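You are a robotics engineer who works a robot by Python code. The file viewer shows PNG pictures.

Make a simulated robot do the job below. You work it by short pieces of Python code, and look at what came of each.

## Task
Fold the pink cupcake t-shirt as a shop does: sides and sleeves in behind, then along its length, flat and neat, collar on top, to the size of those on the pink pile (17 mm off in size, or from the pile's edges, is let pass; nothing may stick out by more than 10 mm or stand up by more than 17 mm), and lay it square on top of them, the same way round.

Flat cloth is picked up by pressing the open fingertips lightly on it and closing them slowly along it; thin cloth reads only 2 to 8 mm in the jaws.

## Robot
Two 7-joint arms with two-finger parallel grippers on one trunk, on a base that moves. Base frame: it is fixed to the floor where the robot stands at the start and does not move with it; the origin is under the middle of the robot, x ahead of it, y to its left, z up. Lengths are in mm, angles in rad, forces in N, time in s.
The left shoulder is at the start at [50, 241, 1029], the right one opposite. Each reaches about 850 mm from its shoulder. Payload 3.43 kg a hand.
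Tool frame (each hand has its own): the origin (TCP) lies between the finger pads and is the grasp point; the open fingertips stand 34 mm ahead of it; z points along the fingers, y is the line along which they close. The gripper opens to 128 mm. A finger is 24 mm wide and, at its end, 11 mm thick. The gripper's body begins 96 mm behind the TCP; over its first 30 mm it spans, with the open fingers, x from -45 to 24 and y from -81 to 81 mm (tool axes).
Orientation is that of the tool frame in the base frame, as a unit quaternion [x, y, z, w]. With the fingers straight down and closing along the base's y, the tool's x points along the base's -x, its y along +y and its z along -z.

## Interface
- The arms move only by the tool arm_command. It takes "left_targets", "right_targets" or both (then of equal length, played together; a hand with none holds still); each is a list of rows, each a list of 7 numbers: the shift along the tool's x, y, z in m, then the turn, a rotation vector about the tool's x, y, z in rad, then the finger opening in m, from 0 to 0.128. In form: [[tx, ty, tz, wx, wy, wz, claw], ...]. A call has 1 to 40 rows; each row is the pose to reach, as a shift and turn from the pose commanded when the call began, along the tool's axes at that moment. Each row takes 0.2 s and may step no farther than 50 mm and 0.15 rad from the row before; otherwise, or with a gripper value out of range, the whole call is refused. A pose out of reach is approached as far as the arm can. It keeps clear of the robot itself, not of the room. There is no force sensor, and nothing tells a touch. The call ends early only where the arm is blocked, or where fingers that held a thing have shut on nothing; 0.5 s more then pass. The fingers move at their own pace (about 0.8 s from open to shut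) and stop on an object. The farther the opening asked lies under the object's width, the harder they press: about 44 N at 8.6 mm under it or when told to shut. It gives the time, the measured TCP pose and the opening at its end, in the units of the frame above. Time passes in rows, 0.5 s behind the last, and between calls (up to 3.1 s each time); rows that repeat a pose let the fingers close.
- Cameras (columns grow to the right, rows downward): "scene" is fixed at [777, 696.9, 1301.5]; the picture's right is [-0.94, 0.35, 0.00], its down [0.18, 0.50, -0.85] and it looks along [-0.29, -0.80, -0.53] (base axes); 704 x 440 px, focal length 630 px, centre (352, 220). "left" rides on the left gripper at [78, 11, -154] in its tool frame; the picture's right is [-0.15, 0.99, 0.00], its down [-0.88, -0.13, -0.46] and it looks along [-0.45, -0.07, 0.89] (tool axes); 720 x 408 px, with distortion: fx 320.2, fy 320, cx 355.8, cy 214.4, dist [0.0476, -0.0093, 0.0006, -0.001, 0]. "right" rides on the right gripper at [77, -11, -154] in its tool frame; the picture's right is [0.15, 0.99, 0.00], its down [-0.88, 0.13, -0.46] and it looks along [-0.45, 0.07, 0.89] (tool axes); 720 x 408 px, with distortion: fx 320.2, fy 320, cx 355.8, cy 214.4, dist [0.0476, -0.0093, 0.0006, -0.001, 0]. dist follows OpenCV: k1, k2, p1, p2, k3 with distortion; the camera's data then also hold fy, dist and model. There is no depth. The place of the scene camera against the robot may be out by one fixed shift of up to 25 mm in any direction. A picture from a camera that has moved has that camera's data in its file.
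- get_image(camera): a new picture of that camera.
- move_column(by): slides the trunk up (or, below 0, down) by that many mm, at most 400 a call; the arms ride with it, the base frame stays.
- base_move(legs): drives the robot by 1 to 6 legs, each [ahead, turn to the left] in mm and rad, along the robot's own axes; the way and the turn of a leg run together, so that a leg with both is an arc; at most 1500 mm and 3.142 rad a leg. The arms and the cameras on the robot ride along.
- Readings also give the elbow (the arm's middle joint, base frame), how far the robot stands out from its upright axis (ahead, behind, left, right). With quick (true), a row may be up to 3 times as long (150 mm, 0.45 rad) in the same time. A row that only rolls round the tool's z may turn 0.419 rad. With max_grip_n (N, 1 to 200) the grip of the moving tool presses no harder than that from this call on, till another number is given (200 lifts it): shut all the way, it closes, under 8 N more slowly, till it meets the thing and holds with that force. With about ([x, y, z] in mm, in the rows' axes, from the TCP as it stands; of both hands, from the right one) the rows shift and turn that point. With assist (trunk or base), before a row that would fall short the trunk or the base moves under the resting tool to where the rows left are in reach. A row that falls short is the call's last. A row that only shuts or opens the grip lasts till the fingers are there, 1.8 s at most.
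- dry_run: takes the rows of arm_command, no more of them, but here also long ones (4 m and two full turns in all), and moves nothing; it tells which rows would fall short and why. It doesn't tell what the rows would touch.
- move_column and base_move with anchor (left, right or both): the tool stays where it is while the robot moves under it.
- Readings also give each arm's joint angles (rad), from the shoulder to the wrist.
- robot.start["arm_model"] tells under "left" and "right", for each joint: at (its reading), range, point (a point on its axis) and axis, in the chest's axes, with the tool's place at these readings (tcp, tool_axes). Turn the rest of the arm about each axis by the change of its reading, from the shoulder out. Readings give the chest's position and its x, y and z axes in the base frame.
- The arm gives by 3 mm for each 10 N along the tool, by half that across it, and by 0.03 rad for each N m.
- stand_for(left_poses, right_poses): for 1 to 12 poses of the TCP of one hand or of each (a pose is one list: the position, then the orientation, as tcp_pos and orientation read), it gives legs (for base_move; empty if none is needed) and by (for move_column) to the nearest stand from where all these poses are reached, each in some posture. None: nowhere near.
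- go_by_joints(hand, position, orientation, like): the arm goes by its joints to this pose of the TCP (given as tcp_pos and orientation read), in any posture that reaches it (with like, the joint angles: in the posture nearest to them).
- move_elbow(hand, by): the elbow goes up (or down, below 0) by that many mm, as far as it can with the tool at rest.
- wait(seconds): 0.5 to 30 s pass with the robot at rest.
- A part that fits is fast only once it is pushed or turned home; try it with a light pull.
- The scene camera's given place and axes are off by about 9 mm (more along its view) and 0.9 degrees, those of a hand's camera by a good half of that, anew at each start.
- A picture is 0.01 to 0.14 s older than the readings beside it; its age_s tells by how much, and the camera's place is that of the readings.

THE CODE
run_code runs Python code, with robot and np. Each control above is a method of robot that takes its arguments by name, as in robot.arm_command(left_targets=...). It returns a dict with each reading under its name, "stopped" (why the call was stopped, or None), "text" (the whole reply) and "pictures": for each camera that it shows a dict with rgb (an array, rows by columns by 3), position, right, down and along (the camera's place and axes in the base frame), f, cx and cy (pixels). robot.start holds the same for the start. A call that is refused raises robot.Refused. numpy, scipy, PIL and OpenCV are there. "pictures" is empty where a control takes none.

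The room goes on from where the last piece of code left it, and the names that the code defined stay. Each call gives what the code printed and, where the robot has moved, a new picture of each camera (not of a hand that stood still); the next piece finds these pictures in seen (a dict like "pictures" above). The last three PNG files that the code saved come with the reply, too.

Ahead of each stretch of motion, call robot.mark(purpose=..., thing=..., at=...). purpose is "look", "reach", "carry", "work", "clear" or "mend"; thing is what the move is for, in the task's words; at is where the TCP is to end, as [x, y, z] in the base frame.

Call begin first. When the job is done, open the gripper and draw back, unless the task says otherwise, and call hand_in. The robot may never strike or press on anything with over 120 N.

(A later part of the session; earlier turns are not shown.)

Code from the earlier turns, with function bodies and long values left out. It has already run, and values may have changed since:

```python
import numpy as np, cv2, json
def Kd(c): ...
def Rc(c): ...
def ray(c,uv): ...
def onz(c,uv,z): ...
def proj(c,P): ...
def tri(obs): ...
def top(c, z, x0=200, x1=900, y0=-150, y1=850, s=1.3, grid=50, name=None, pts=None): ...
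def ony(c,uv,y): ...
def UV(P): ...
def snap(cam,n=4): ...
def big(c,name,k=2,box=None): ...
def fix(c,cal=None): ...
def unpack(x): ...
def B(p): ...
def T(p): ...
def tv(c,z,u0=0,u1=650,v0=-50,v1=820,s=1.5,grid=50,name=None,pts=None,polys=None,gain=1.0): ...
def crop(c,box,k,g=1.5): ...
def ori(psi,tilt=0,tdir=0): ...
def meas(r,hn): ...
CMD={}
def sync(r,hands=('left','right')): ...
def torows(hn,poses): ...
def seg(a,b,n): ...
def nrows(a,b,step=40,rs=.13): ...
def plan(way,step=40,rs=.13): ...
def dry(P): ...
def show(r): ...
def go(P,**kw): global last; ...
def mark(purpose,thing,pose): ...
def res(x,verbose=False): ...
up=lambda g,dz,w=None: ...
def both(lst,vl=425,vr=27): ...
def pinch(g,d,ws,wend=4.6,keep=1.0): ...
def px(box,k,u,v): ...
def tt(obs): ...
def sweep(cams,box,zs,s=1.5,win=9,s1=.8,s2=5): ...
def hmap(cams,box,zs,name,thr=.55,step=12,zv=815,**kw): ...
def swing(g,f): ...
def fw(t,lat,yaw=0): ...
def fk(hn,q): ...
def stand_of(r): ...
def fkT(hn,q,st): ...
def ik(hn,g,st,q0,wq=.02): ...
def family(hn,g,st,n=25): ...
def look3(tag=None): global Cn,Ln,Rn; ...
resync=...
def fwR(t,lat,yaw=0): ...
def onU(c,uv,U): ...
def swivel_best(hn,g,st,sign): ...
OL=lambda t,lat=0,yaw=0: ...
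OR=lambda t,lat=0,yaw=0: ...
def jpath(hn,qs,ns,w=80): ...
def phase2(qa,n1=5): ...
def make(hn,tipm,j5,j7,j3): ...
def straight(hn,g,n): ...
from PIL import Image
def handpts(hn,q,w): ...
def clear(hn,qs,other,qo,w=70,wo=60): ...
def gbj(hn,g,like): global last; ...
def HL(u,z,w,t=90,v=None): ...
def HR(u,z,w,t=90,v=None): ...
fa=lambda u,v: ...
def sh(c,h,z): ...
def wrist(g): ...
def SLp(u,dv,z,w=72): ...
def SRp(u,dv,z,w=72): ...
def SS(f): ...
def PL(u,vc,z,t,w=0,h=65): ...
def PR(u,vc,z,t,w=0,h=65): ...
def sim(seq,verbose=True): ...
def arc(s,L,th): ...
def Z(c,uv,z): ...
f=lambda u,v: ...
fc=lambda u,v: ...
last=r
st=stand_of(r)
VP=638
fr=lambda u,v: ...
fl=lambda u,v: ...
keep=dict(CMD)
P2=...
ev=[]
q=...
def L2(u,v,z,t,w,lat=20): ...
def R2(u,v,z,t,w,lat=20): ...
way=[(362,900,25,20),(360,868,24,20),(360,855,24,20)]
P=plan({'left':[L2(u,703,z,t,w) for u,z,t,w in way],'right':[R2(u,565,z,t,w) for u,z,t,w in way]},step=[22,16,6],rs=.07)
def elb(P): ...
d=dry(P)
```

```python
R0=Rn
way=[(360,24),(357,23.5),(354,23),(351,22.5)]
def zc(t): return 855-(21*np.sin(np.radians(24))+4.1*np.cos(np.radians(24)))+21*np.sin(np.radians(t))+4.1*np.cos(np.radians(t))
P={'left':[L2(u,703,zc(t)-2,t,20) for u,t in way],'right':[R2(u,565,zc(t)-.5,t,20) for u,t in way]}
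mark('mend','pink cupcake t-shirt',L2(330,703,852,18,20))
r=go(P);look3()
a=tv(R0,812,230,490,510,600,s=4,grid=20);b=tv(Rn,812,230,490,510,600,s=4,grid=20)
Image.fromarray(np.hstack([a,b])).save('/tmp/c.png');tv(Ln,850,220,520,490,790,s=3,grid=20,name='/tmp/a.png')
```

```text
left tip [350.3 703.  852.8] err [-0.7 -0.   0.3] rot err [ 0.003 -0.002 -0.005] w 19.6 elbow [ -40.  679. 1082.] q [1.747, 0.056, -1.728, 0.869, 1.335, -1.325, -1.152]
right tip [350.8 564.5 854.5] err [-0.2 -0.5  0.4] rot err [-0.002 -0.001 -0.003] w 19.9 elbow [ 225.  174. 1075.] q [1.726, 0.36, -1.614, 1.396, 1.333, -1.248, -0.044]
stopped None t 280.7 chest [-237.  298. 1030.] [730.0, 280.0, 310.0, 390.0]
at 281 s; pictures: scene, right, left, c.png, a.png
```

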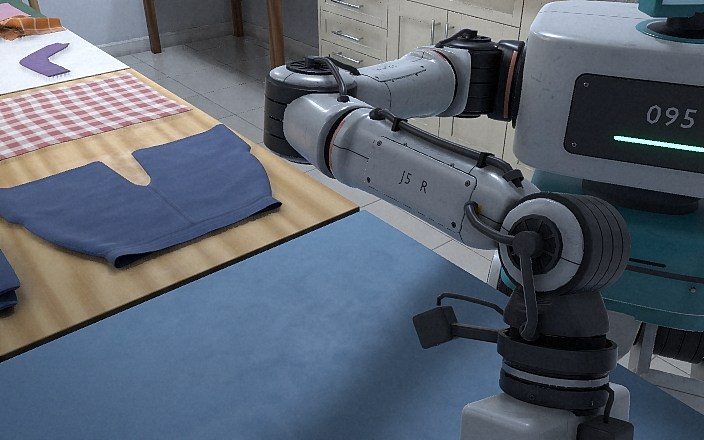

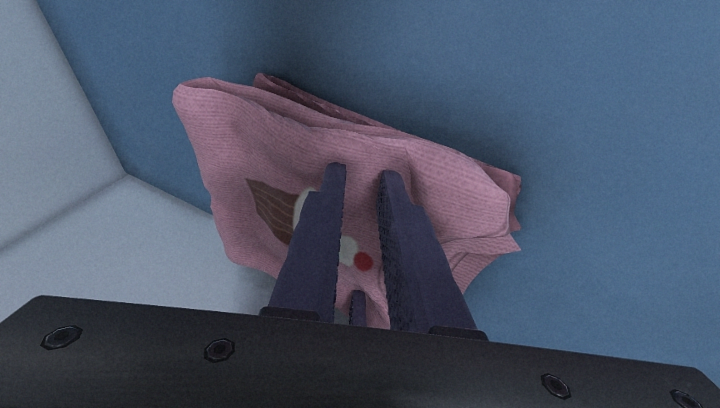

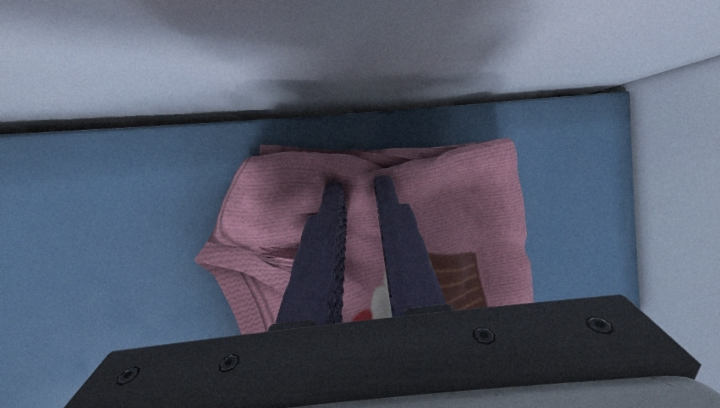

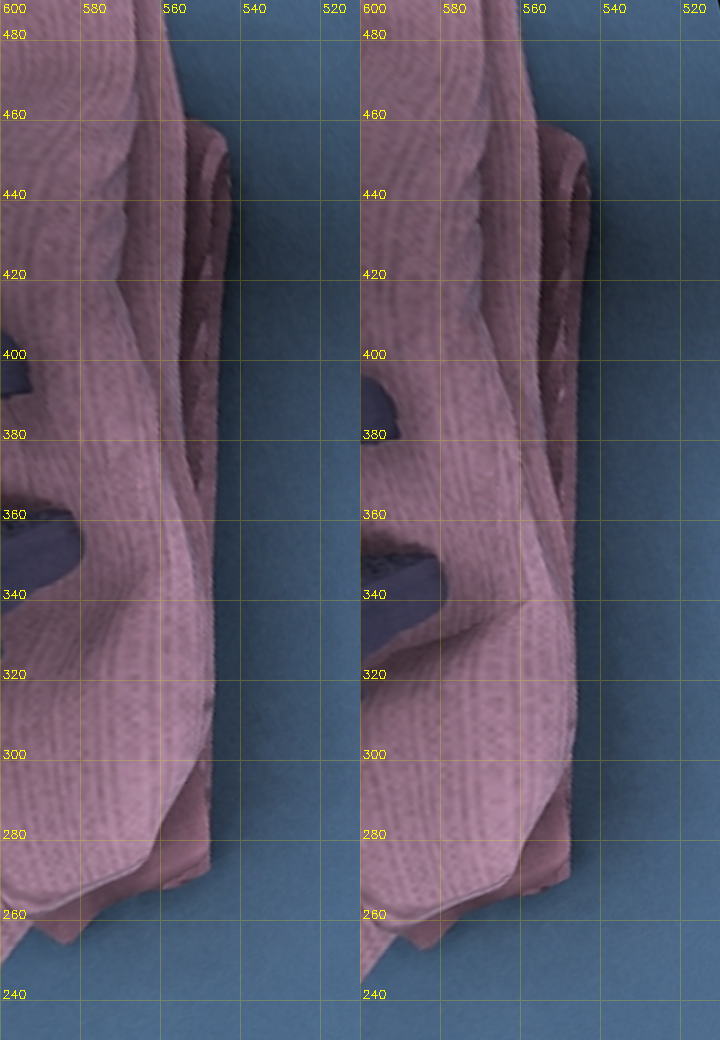

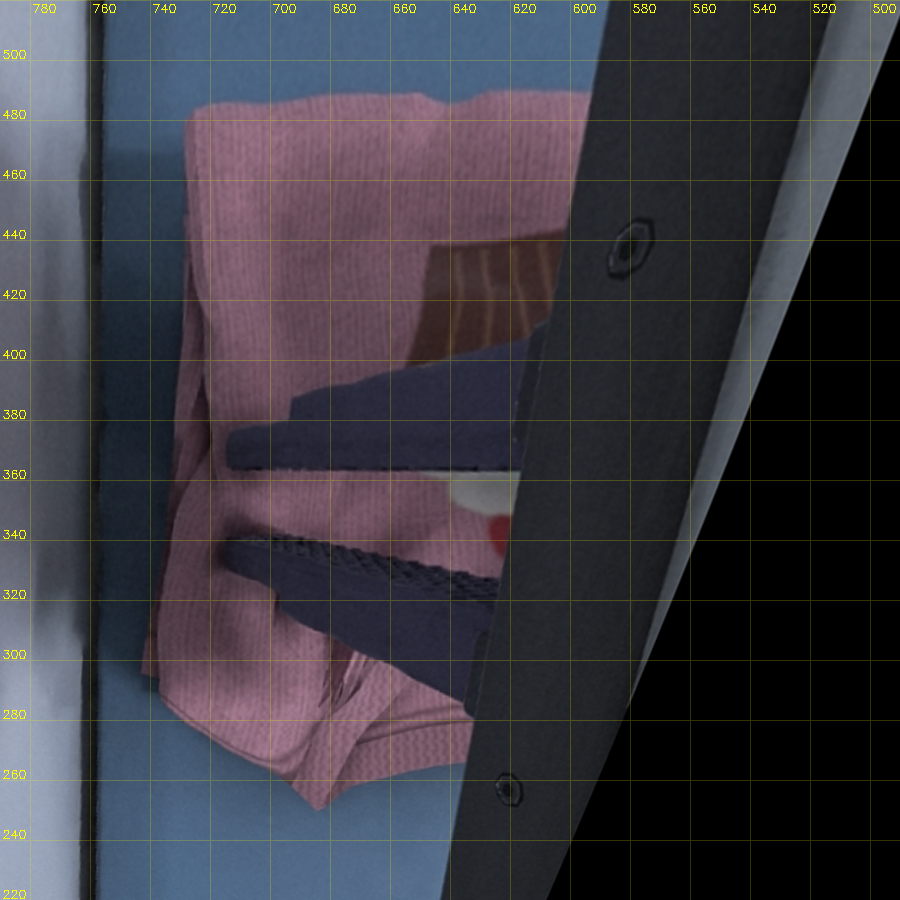

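```python
R1=Rn
way=[(351,22.5),(350,22.5),(346,22),(341,21)]
P={'left':[L2(u,703,zc(t)-5,t,20) for u,t in way],'right':[R2(u,565,zc(t)-3.5,t,20) for u,t in way]}
r=go(P);look3()
a=tv(R0,812,230,490,510,600,s=4,grid=20);b=tv(Rn,812,230,490,510,600,s=4,grid=20)
Image.fromarray(np.hstack([a,b])).save('/tmp/c.png');tv(Ln,850,220,520,490,790,s=3,grid=20,name='/tmp/a.png')
```

```text
left tip [340.1 703.2 849.3] err [-0.9  0.2  0.2] rot err [-0.004 -0.003  0.003] w 19.6 elbow [ -43.  684. 1082.] q [1.747, 0.073, -1.724, 0.901, 1.342, -1.351, -1.141]
right tip [340.9 564.4 851.2] err [-0.1 -0.6  0.6] rot err [ 0.004  0.001 -0.004] w 19.9 elbow [ 226.  173. 1073.] q [1.717, 0.365, -1.604, 1.414, 1.346, -1.253, -0.026]
stopped None t 282.3 chest [-237.  298. 1030.] [720.0, 280.0, 310.0, 390.0]
at 283 s; pictures: scene, right, left, c.png, a.png
```

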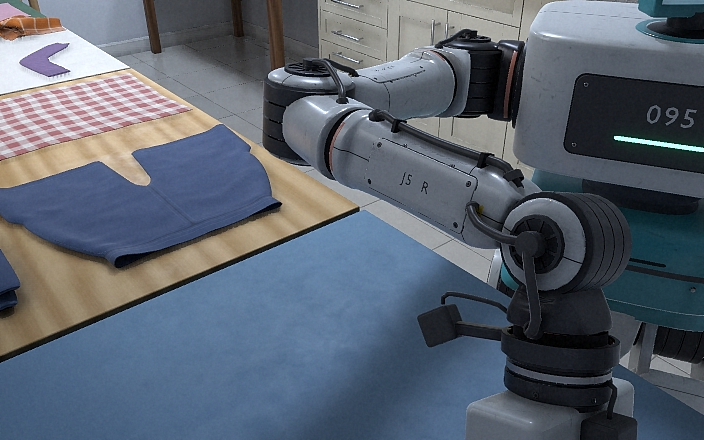

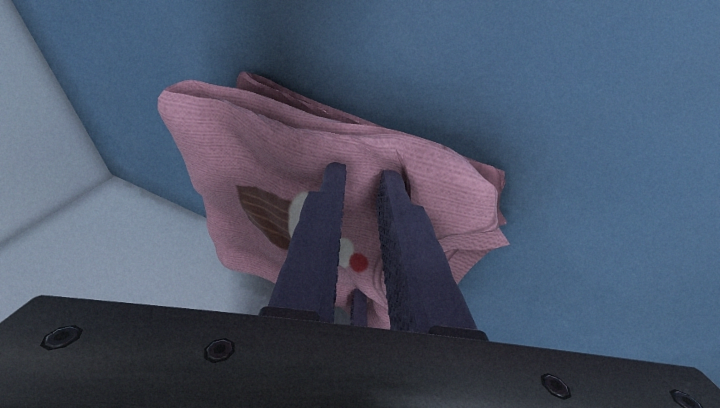

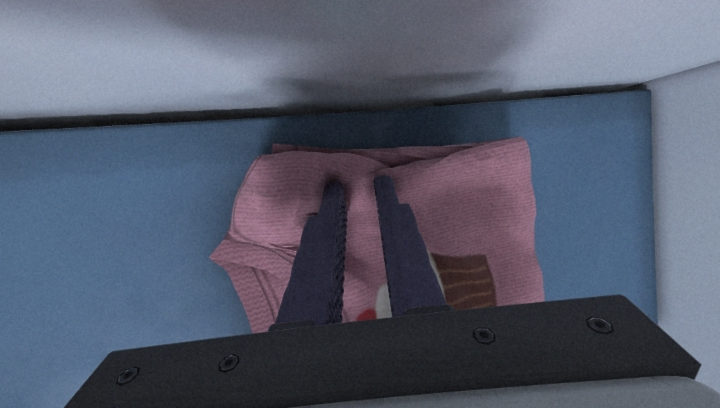

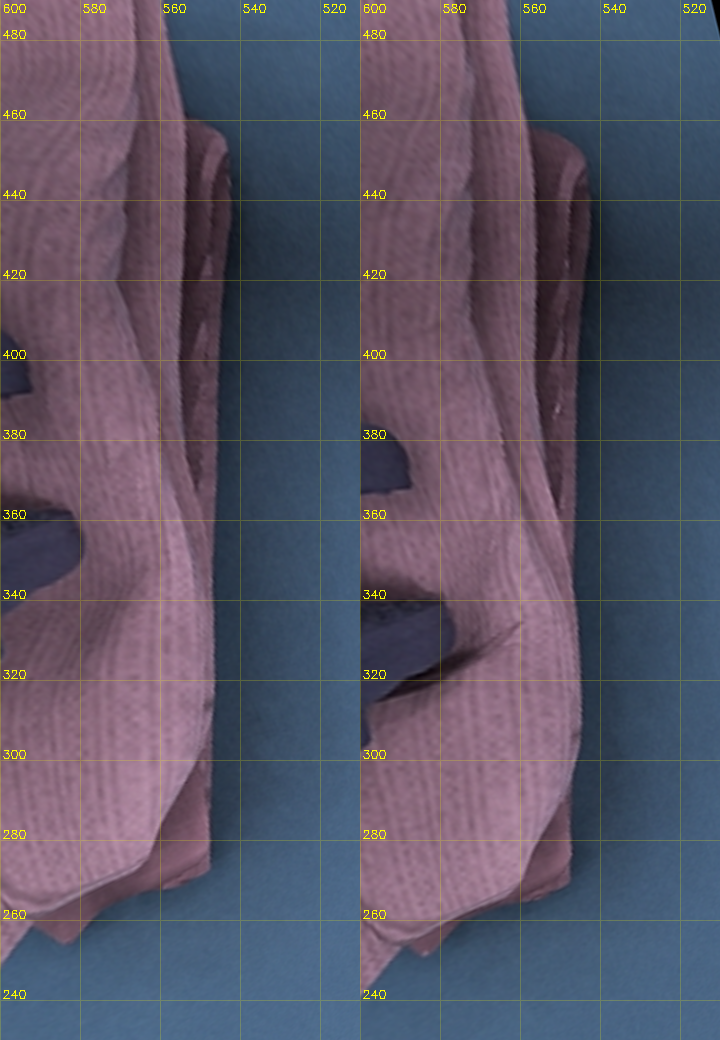

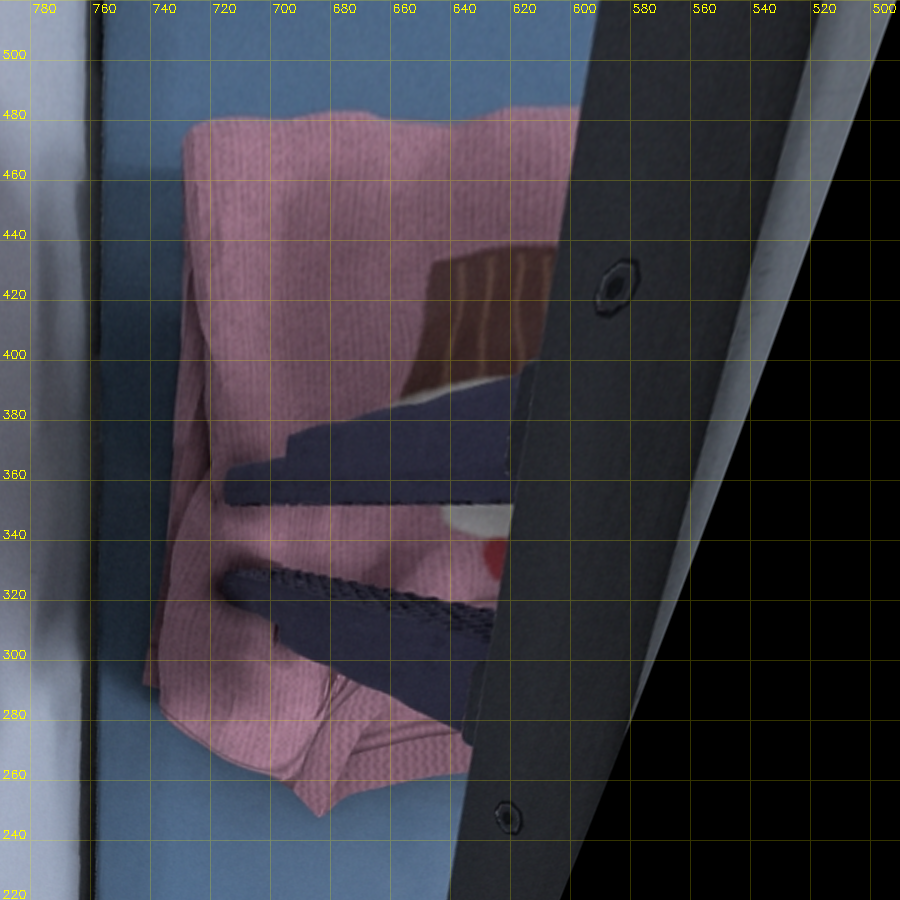

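```python
P=plan({'left':[L2(341,703,880,21,20),L2(335,703,925,23,40)],'right':[R2(341,565,880,21,20),R2(335,562,925,23,40)]},step=20,rs=.07)
elb(P)
mark('mend','shoulders of the pink cupcake t-shirt',L2(270,712,862,60,40))
r=go(P)
st=stand_of(last);S3=arc(st,-185,-6);print(S3)
for t,z,u in [(45,900,230),(70,868,215),(70,862,290)]:
    for hn,F,v in (('left',L2,712),('right',R2,552)):
        q,e1,e2=ik(hn,F(u,v,z,t,40),S3,np.array(last[hn+'_joint angles']));pts=fkT(hn,q,S3)[2];print(hn,t,z,u,np.round(q,2),round(e1,1),np.round(pts[3]),round(np.linalg.norm(pts[5]-pts[1])))
look3();big(Rn,'/tmp/b.png',3,(200,30,600,330))
```

```text
[(680, 569), (678, 572), (680, 569), (683, 567), (685, 566)]
left tip [334.7 703.2 925.4] err [-0.3  0.2  0.4] rot err [ 0.002  0.003 -0.004] w 39.8 elbow [ -53.  684. 1119.] q [1.869, 0.091, -1.688, 0.909, 1.401, -1.428, -1.183]
right tip [335.2 561.4 925.7] err [ 0.2 -0.6  0.7] rot err [ 0.004 -0.    -0.003] w 40.1 elbow [ 218.  173. 1106.] q [1.827, 0.353, -1.534, 1.403, 1.403, -1.37, -0.056]
stopped None t 284.0 chest [-237.  298. 1030.] [720.0, 280.0, 320.0, 390.0]
(array([-402.86305256,  217.02253827, 1030.2       ]), np.float64(22.91737289099378))
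left 45 900 230 [ 1.74  0.49 -1.71  1.18  1.08 -1.   -0.94] 0.0 [-243.  685. 1076.] 529
right 45 900 230 [ 1.76 -0.04 -1.72  1.06  1.04 -1.13 -0.04] 0.0 [   4.  163. 1086.] 547
left 70 868 215 [ 1.32  0.72 -1.44  1.55  0.22 -0.83 -0.38] 0.0 [-304.  726.  971.] 463
right 70 868 215 [ 1.66 -0.09 -1.94  1.29  0.45 -1.27  0.39] 0.0 [   2.  176. 1050.] 511
left 70 862 290 [ 1.36  0.47 -1.46  1.15  0.27 -0.68 -0.44] 0.0 [-242.  681.  972.] 534
right 70 862 290 [ 1.61 -0.09 -1.95  1.03  0.44 -1.04  0.29] 0.0 [   3.  175. 1034.] 551
at 284 s; pictures: scene, right, left, b.png
```

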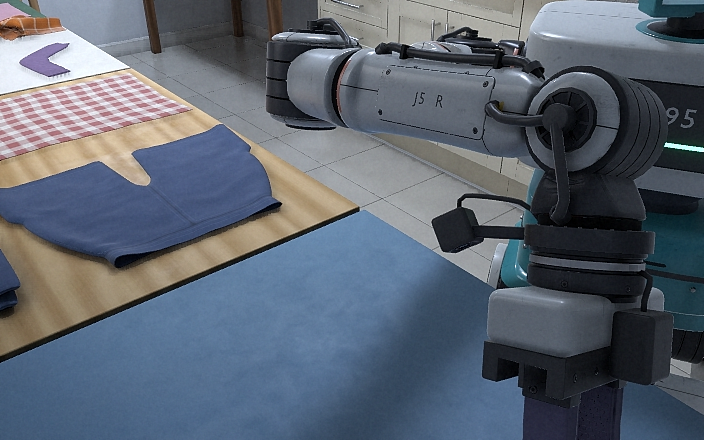

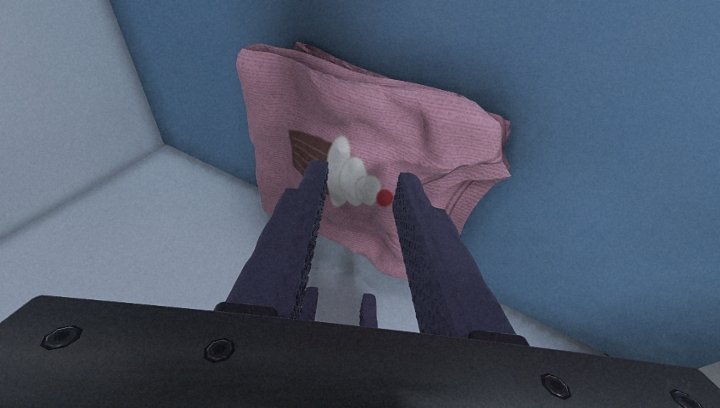

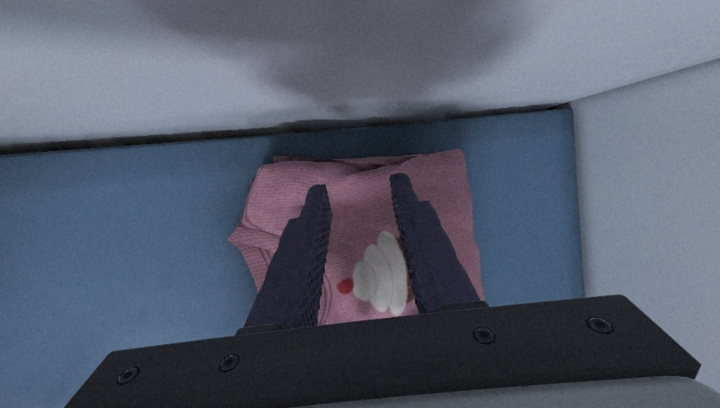

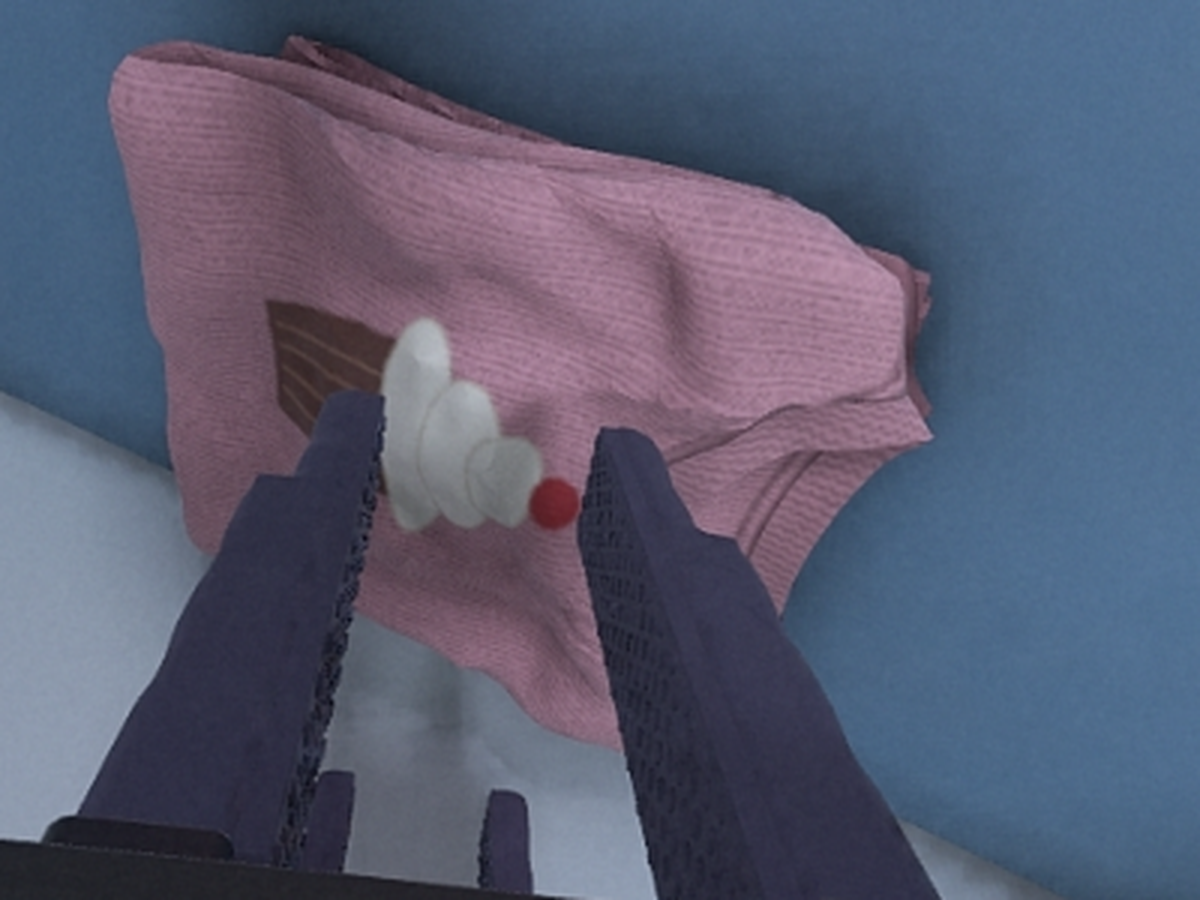

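```python
r=robot.base_move(legs=[[-215,0]]);last=r
resync();show(r);st=stand_of(r);print(st)
P=plan({'left':[L2(195,665,905,50,44),L2(228,698,872,70,44)],'right':[R2(195,510,905,50,44),R2(228,540,872,70,44)]},step=25,rs=.1)
elb(P)
d=dry(P)
if 'every row' in d['text']:
    r=go(P);look3()
    big(Ln,'/tmp/a.png',5,(280,90,470,330));big(Rn,'/tmp/b.png',5,(270,90,460,330))
```

```text
left tip [143.3 597.7 925.1] err [0. 0. 0.] rot err [0. 0. 0.] w 39.8 elbow [-244.  579. 1119.] q [1.869, 0.091, -1.688, 0.911, 1.4, -1.428, -1.182]
right tip [144.1 456.5 926. ] err [0. 0. 0.] rot err [0. 0. 0.] w 40.1 elbow [  28.   67. 1106.] q [1.827, 0.353, -1.532, 1.403, 1.403, -1.37, -0.056]
stopped None t 285.9 chest [-427.  192. 1030.] [720.0, 280.0, 320.0, 390.0]
(array([-427.38951504,  192.40140965, 1030.2       ]), np.float64(28.97827805405065))
[(599, 553), (615, 543), (630, 534), (641, 527), (651, 523), (658, 519), (663, 518), (666, 521), (665, 526)]
every row is in reach
left tip [228.1 698.5 872.3] err [0.1 0.5 0.3] rot err [0.001 0.003 0.   ] w 42.7 elbow [-300.  664. 1009.] q [1.508, 0.426, -1.702, 1.194, 0.335, -0.637, -0.295]
right tip [228.  540.7 871.8] err [ 0.   0.7 -0.2] rot err [-0.003  0.003  0.003] w 43.2 elbow [1.000e+00 1.610e+02 1.052e+03] q [1.663, 0.038, -1.951, 1.26, 0.457, -1.22, 0.358]
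stopped None t 288.8 chest [-428.  192. 1030.] [830.0, 280.0, 420.0, 300.0]
at 289 s; pictures: scene, right, left, a.png, b.png
```

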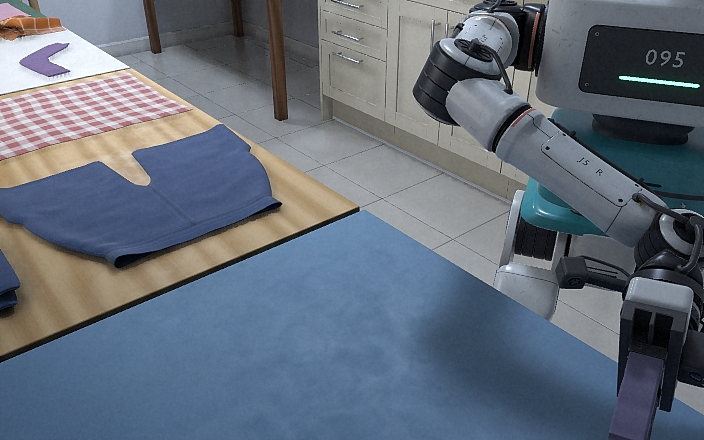

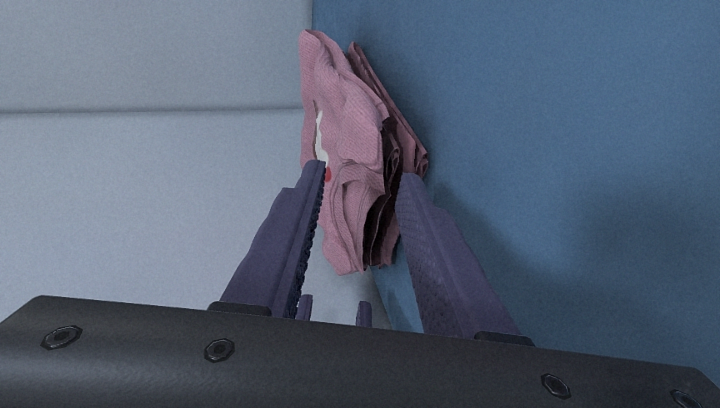

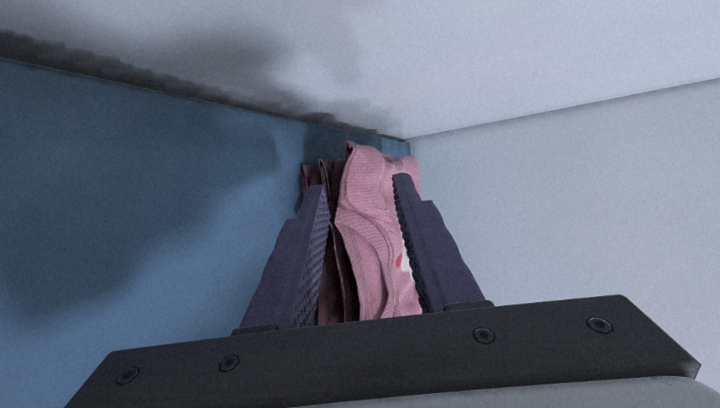

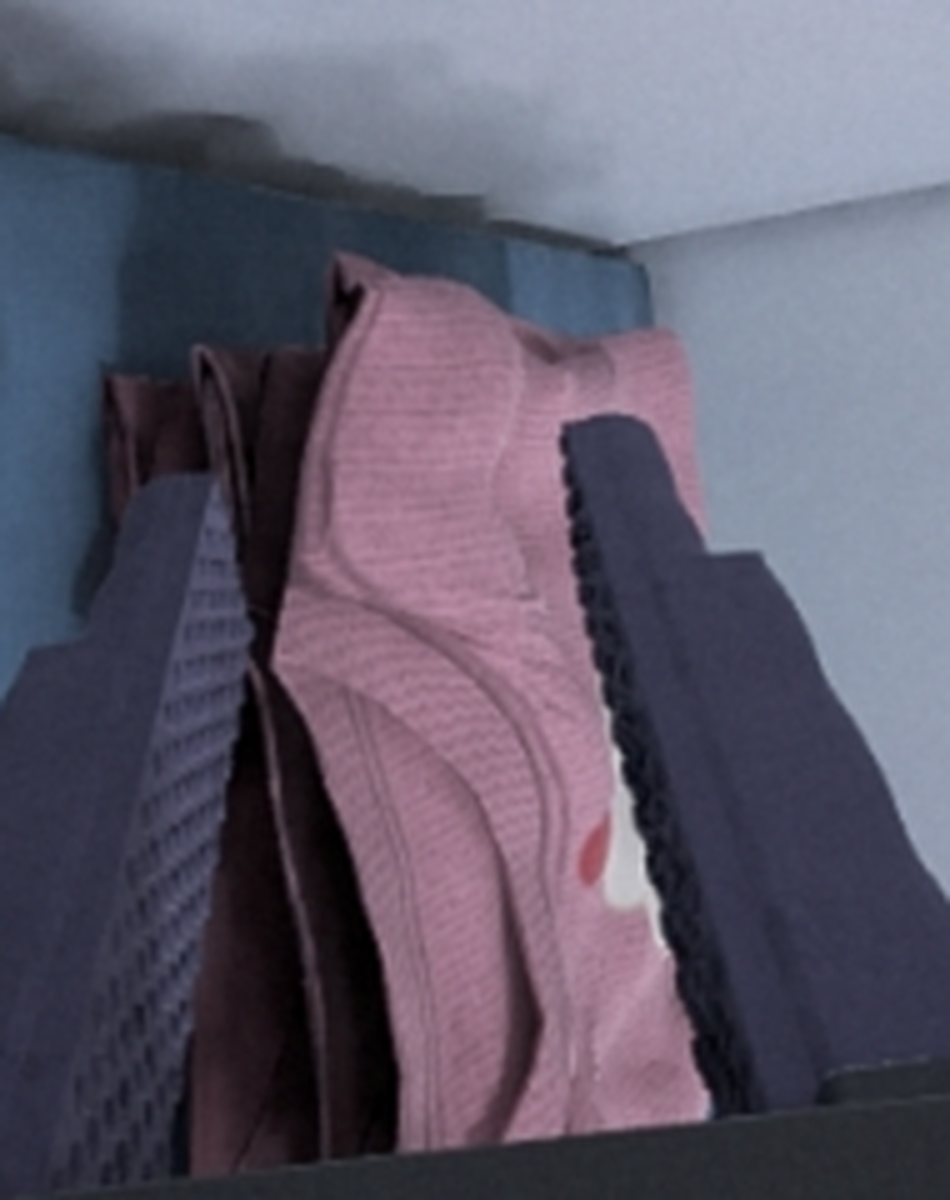

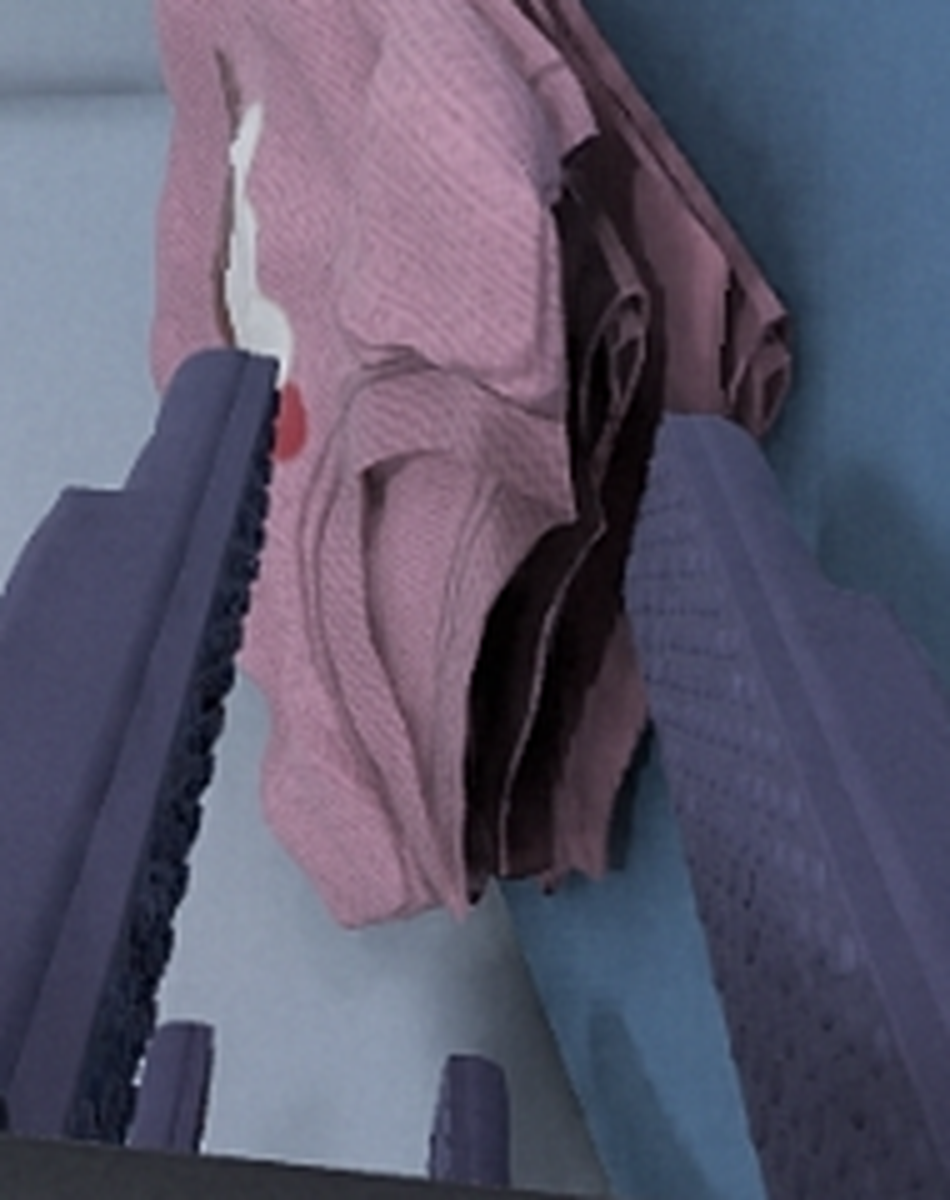

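```python
def fv(c,U,v0,v1,z0,z1,s=4,gam=.55,grid=10):
    c=fix(c);W=int((v1-v0)*s);H=int((z1-z0)*s)
    vv,zz=np.meshgrid(v1-np.arange(W)/s,z1-np.arange(H)/s)
    Pn=B(np.c_[np.full(vv.size,U),vv.ravel(),zz.ravel()])
    uv=proj(c,Pn).astype(np.float32)
    im=cv2.remap(c['rgb'],uv[:,0].reshape(H,W),uv[:,1].reshape(H,W),cv2.INTER_CUBIC)
    im=(255*(im/255.)**gam).astype(np.uint8).copy();ov=im.copy()
    for v in range(int(np.ceil(v0/grid/2))*grid*2,v1,grid*2):
        x=int((v1-v)*s);cv2.line(ov,(x,0),(x,H),(255,255,0),1);cv2.putText(im,str(v),(x+2,12),0,.4,(255,255,0),1)
    for z in range(int(np.ceil(z0/grid))*grid,z1,grid):
        y=int((z1-z)*s);cv2.line(ov,(0,y),(W,y),(255,255,0),1);cv2.putText(im,str(z),(2,y-2),0,.4,(255,255,0),1)
    return cv2.addWeighted(im,.8,ov,.2,0)
Image.fromarray(np.vstack([fv(Ln,270,510,760,790,890),fv(Rn,265,510,760,790,890)])).save('/tmp/c.png')
fl=lambda u,v:(280+u/5,90+v/5);fr=lambda u,v:(270+u/5,90+v/5)
print('my collar tip L',tt([(Ln,fl(275,657)),(Rn,fr(460,915))]))
```

```text
my collar tip L (array([249.4, 680.7, 842.3]), [[0.4, -0.1], [0.3, 0.1]])
at 289 s; pictures: c.png
```

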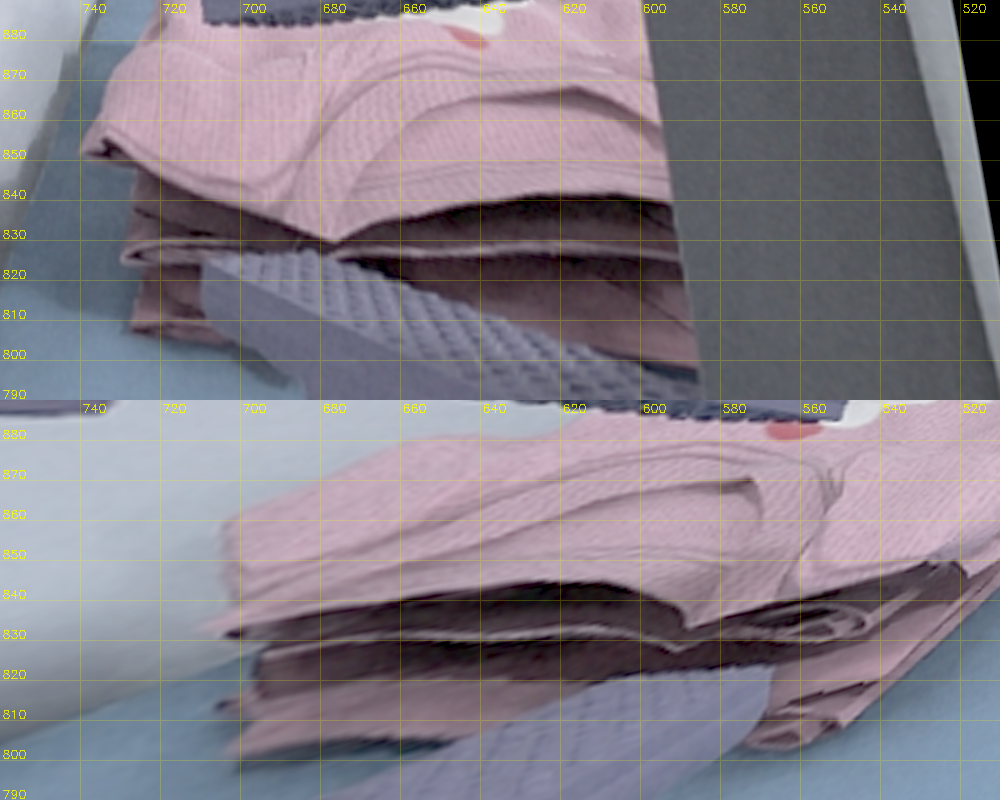

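```python
def LY(u,v,z,t,w,y=20): return ((u,v,z),OL(t,0,y),w)
def RY(u,v,z,t,w,y=20): return ((u,v,z),OR(t,0,y),w)
Lw=[LY(250,718,862,70,36),LY(262,721,858.5,70,36),LY(278,721,858.5,70,36),LY(284,721,860,70,36),LY(293,721,861,70,36)]
Rw=[RY(255,528,856,70,36),RY(275,533,850,70,36),RY(288,535,850,70,36),RY(289,536,863,70,36),RY(292,551,863,70,36)]
P=plan({'left':Lw,'right':Rw},step=[16,12,8,8,8],rs=.08)
elb(P)
d=dry(P)
if 'every row' in d['text']:
    r=go(P);look3()
    big(Ln,'/tmp/a.png',5,(280,90,470,330));big(Rn,'/tmp/b.png',5,(270,90,460,330))
    Image.fromarray(np.vstack([fv(Ln,272,510,760,790,890),fv(Rn,270,510,760,790,890)])).save('/tmp/c.png')
```

```text
[(660, 537), (655, 547), (649, 557), (643, 563), (636, 569), (627, 577), (617, 584), (613, 587), (608, 589), (601, 594), (593, 598)]
every row is in reach
left tip [293.4 721.7 861.1] err [0.4 0.7 0.1] rot err [ 0.005 -0.001 -0.002] w 35.7 elbow [-239.  592. 1001.] q [1.487, 0.119, -1.751, 0.546, 0.75, -0.314, -0.565]
right tip [291.5 552.3 863.2] err [-0.5  1.3  0.2] rot err [ 0.     0.002 -0.   ] w 36.2 elbow [ -12.  184. 1036.] q [1.618, -0.045, -1.979, 0.909, 0.536, -1.0, 0.129]
stopped None t 291.5 chest [-428.  192. 1030.] [900.0, 280.0, 320.0, 300.0]
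at 292 s; pictures: scene, right, left, a.png, b.png, c.png
```

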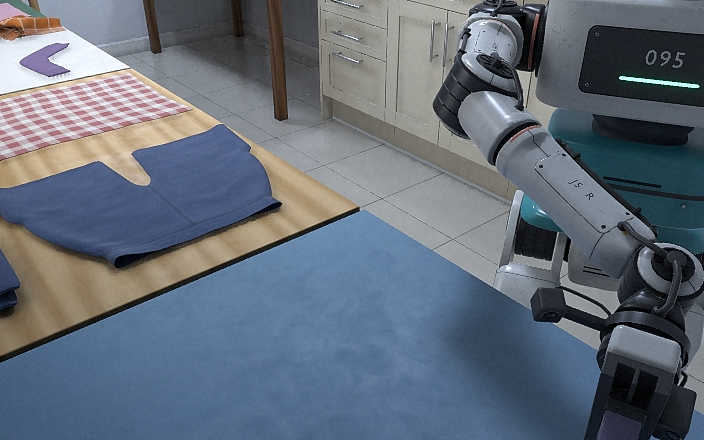

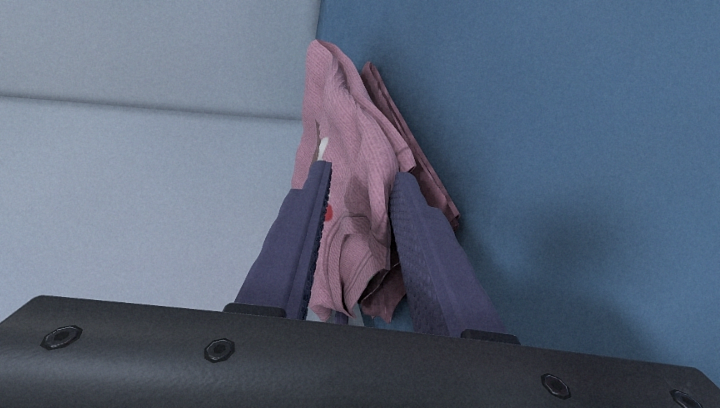

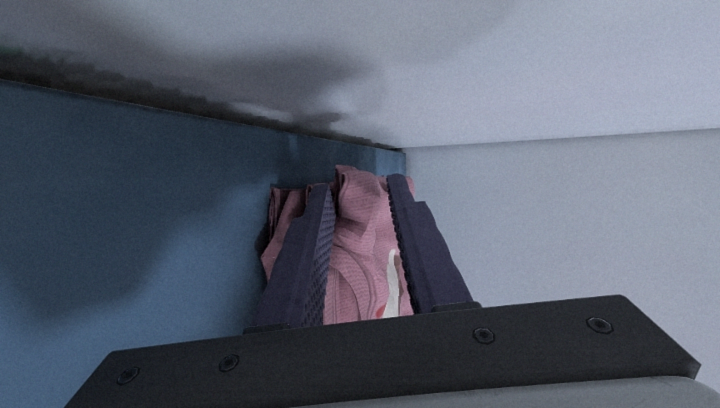

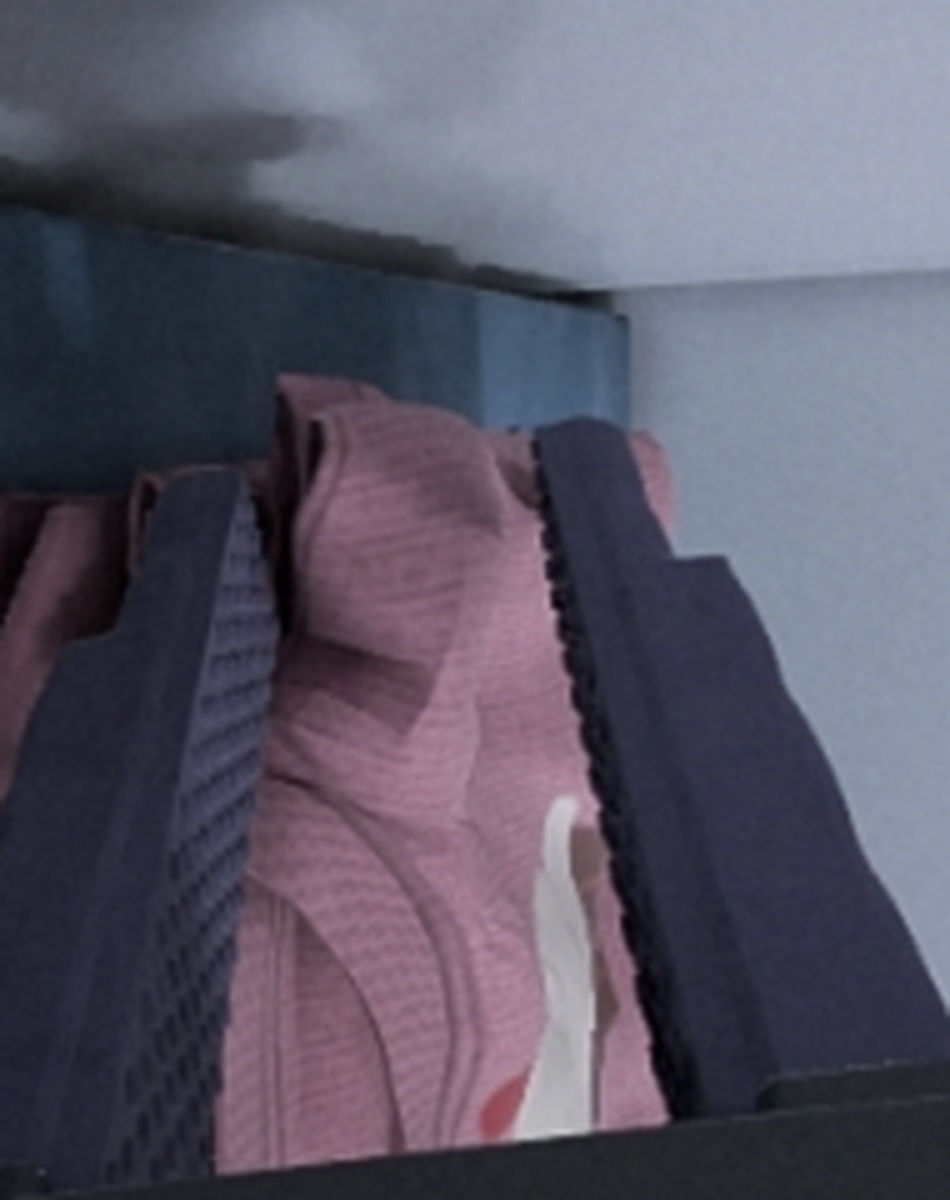

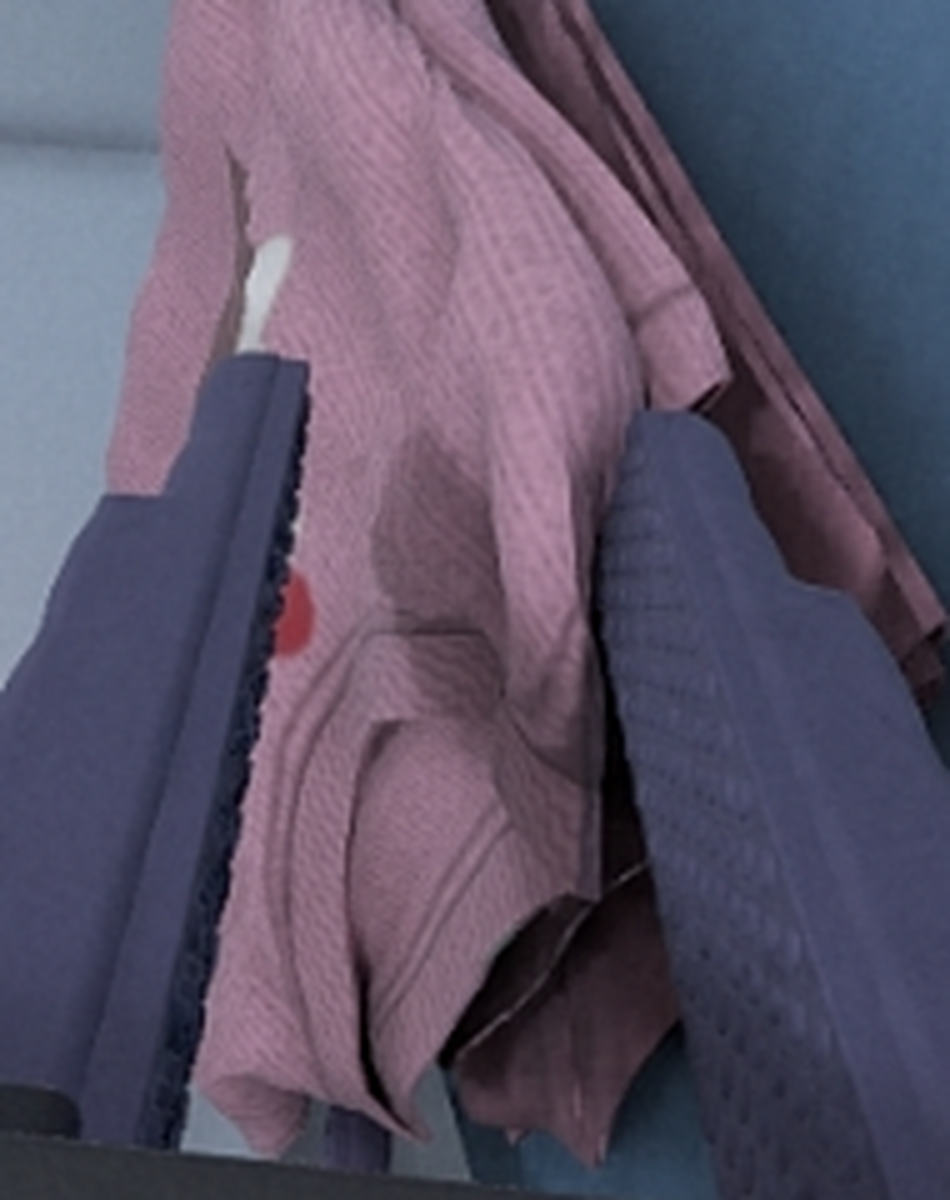

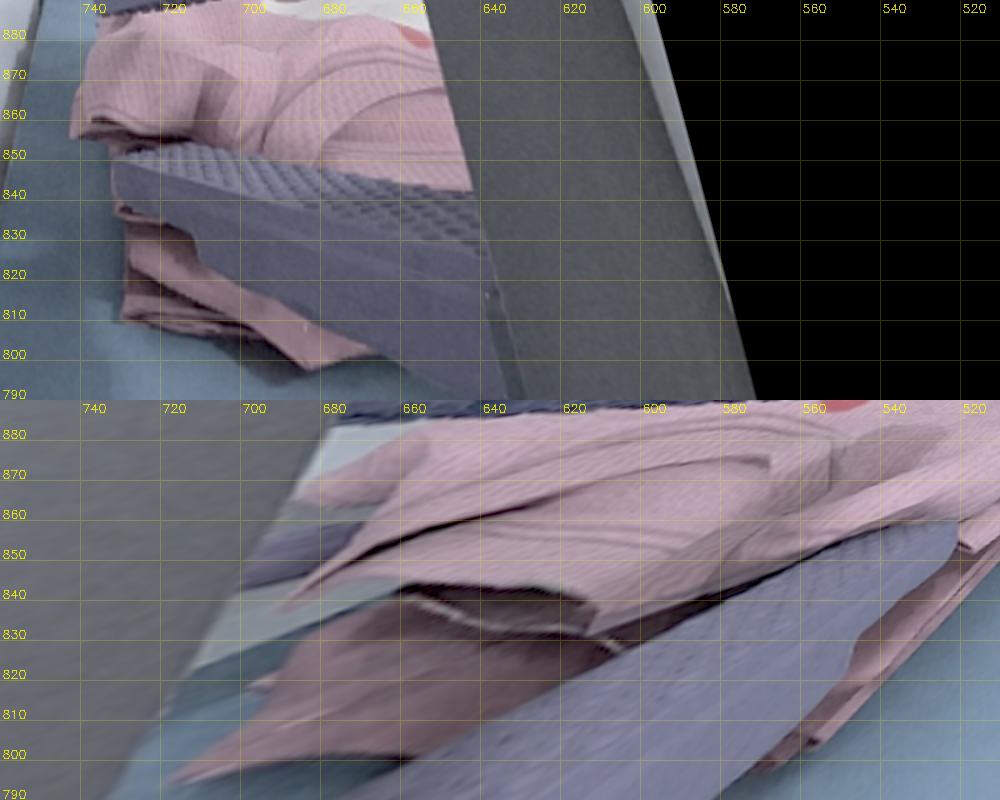

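```python
Lw=[LY(297,719,861,71,36),LY(298,718,860,71,0),LY(298,718,860,71,0),LY(298,718,860,71,0),LY(298,718,860,71,0)]
Rw=[RY(297,558,863,70,36),RY(298,559,862,70,0),RY(298,559,862,70,0),RY(298,559,862,70,0),RY(298,559,862,70,0)]
P={'left':Lw,'right':Rw}
d=dry(P)
if 'every row' in d['text']:
    r=go(P);look3()
    big(Ln,'/tmp/a.png',5,(280,90,470,330));big(Rn,'/tmp/b.png',5,(270,90,460,330))
```

```text
every row is in reach
left tip [298.3 718.1 859.8] err [ 0.3  0.1 -0.2] rot err [-0.     0.002 -0.004] w 3.1 elbow [-235.  584.  997.] q [1.477, 0.089, -1.745, 0.503, 0.735, -0.293, -0.557]
right tip [297.9 559.6 861.3] err [-0.1  0.6 -0.7] rot err [ 0.001  0.003 -0.002] w 2.9 elbow [ -20.  193. 1030.] q [1.595, -0.084, -1.974, 0.819, 0.545, -0.962, 0.098]
stopped None t 292.7 chest [-428.  192. 1030.] [900.0, 280.0, 310.0, 300.0]
at 293 s; pictures: scene, right, left, a.png, b.png
```

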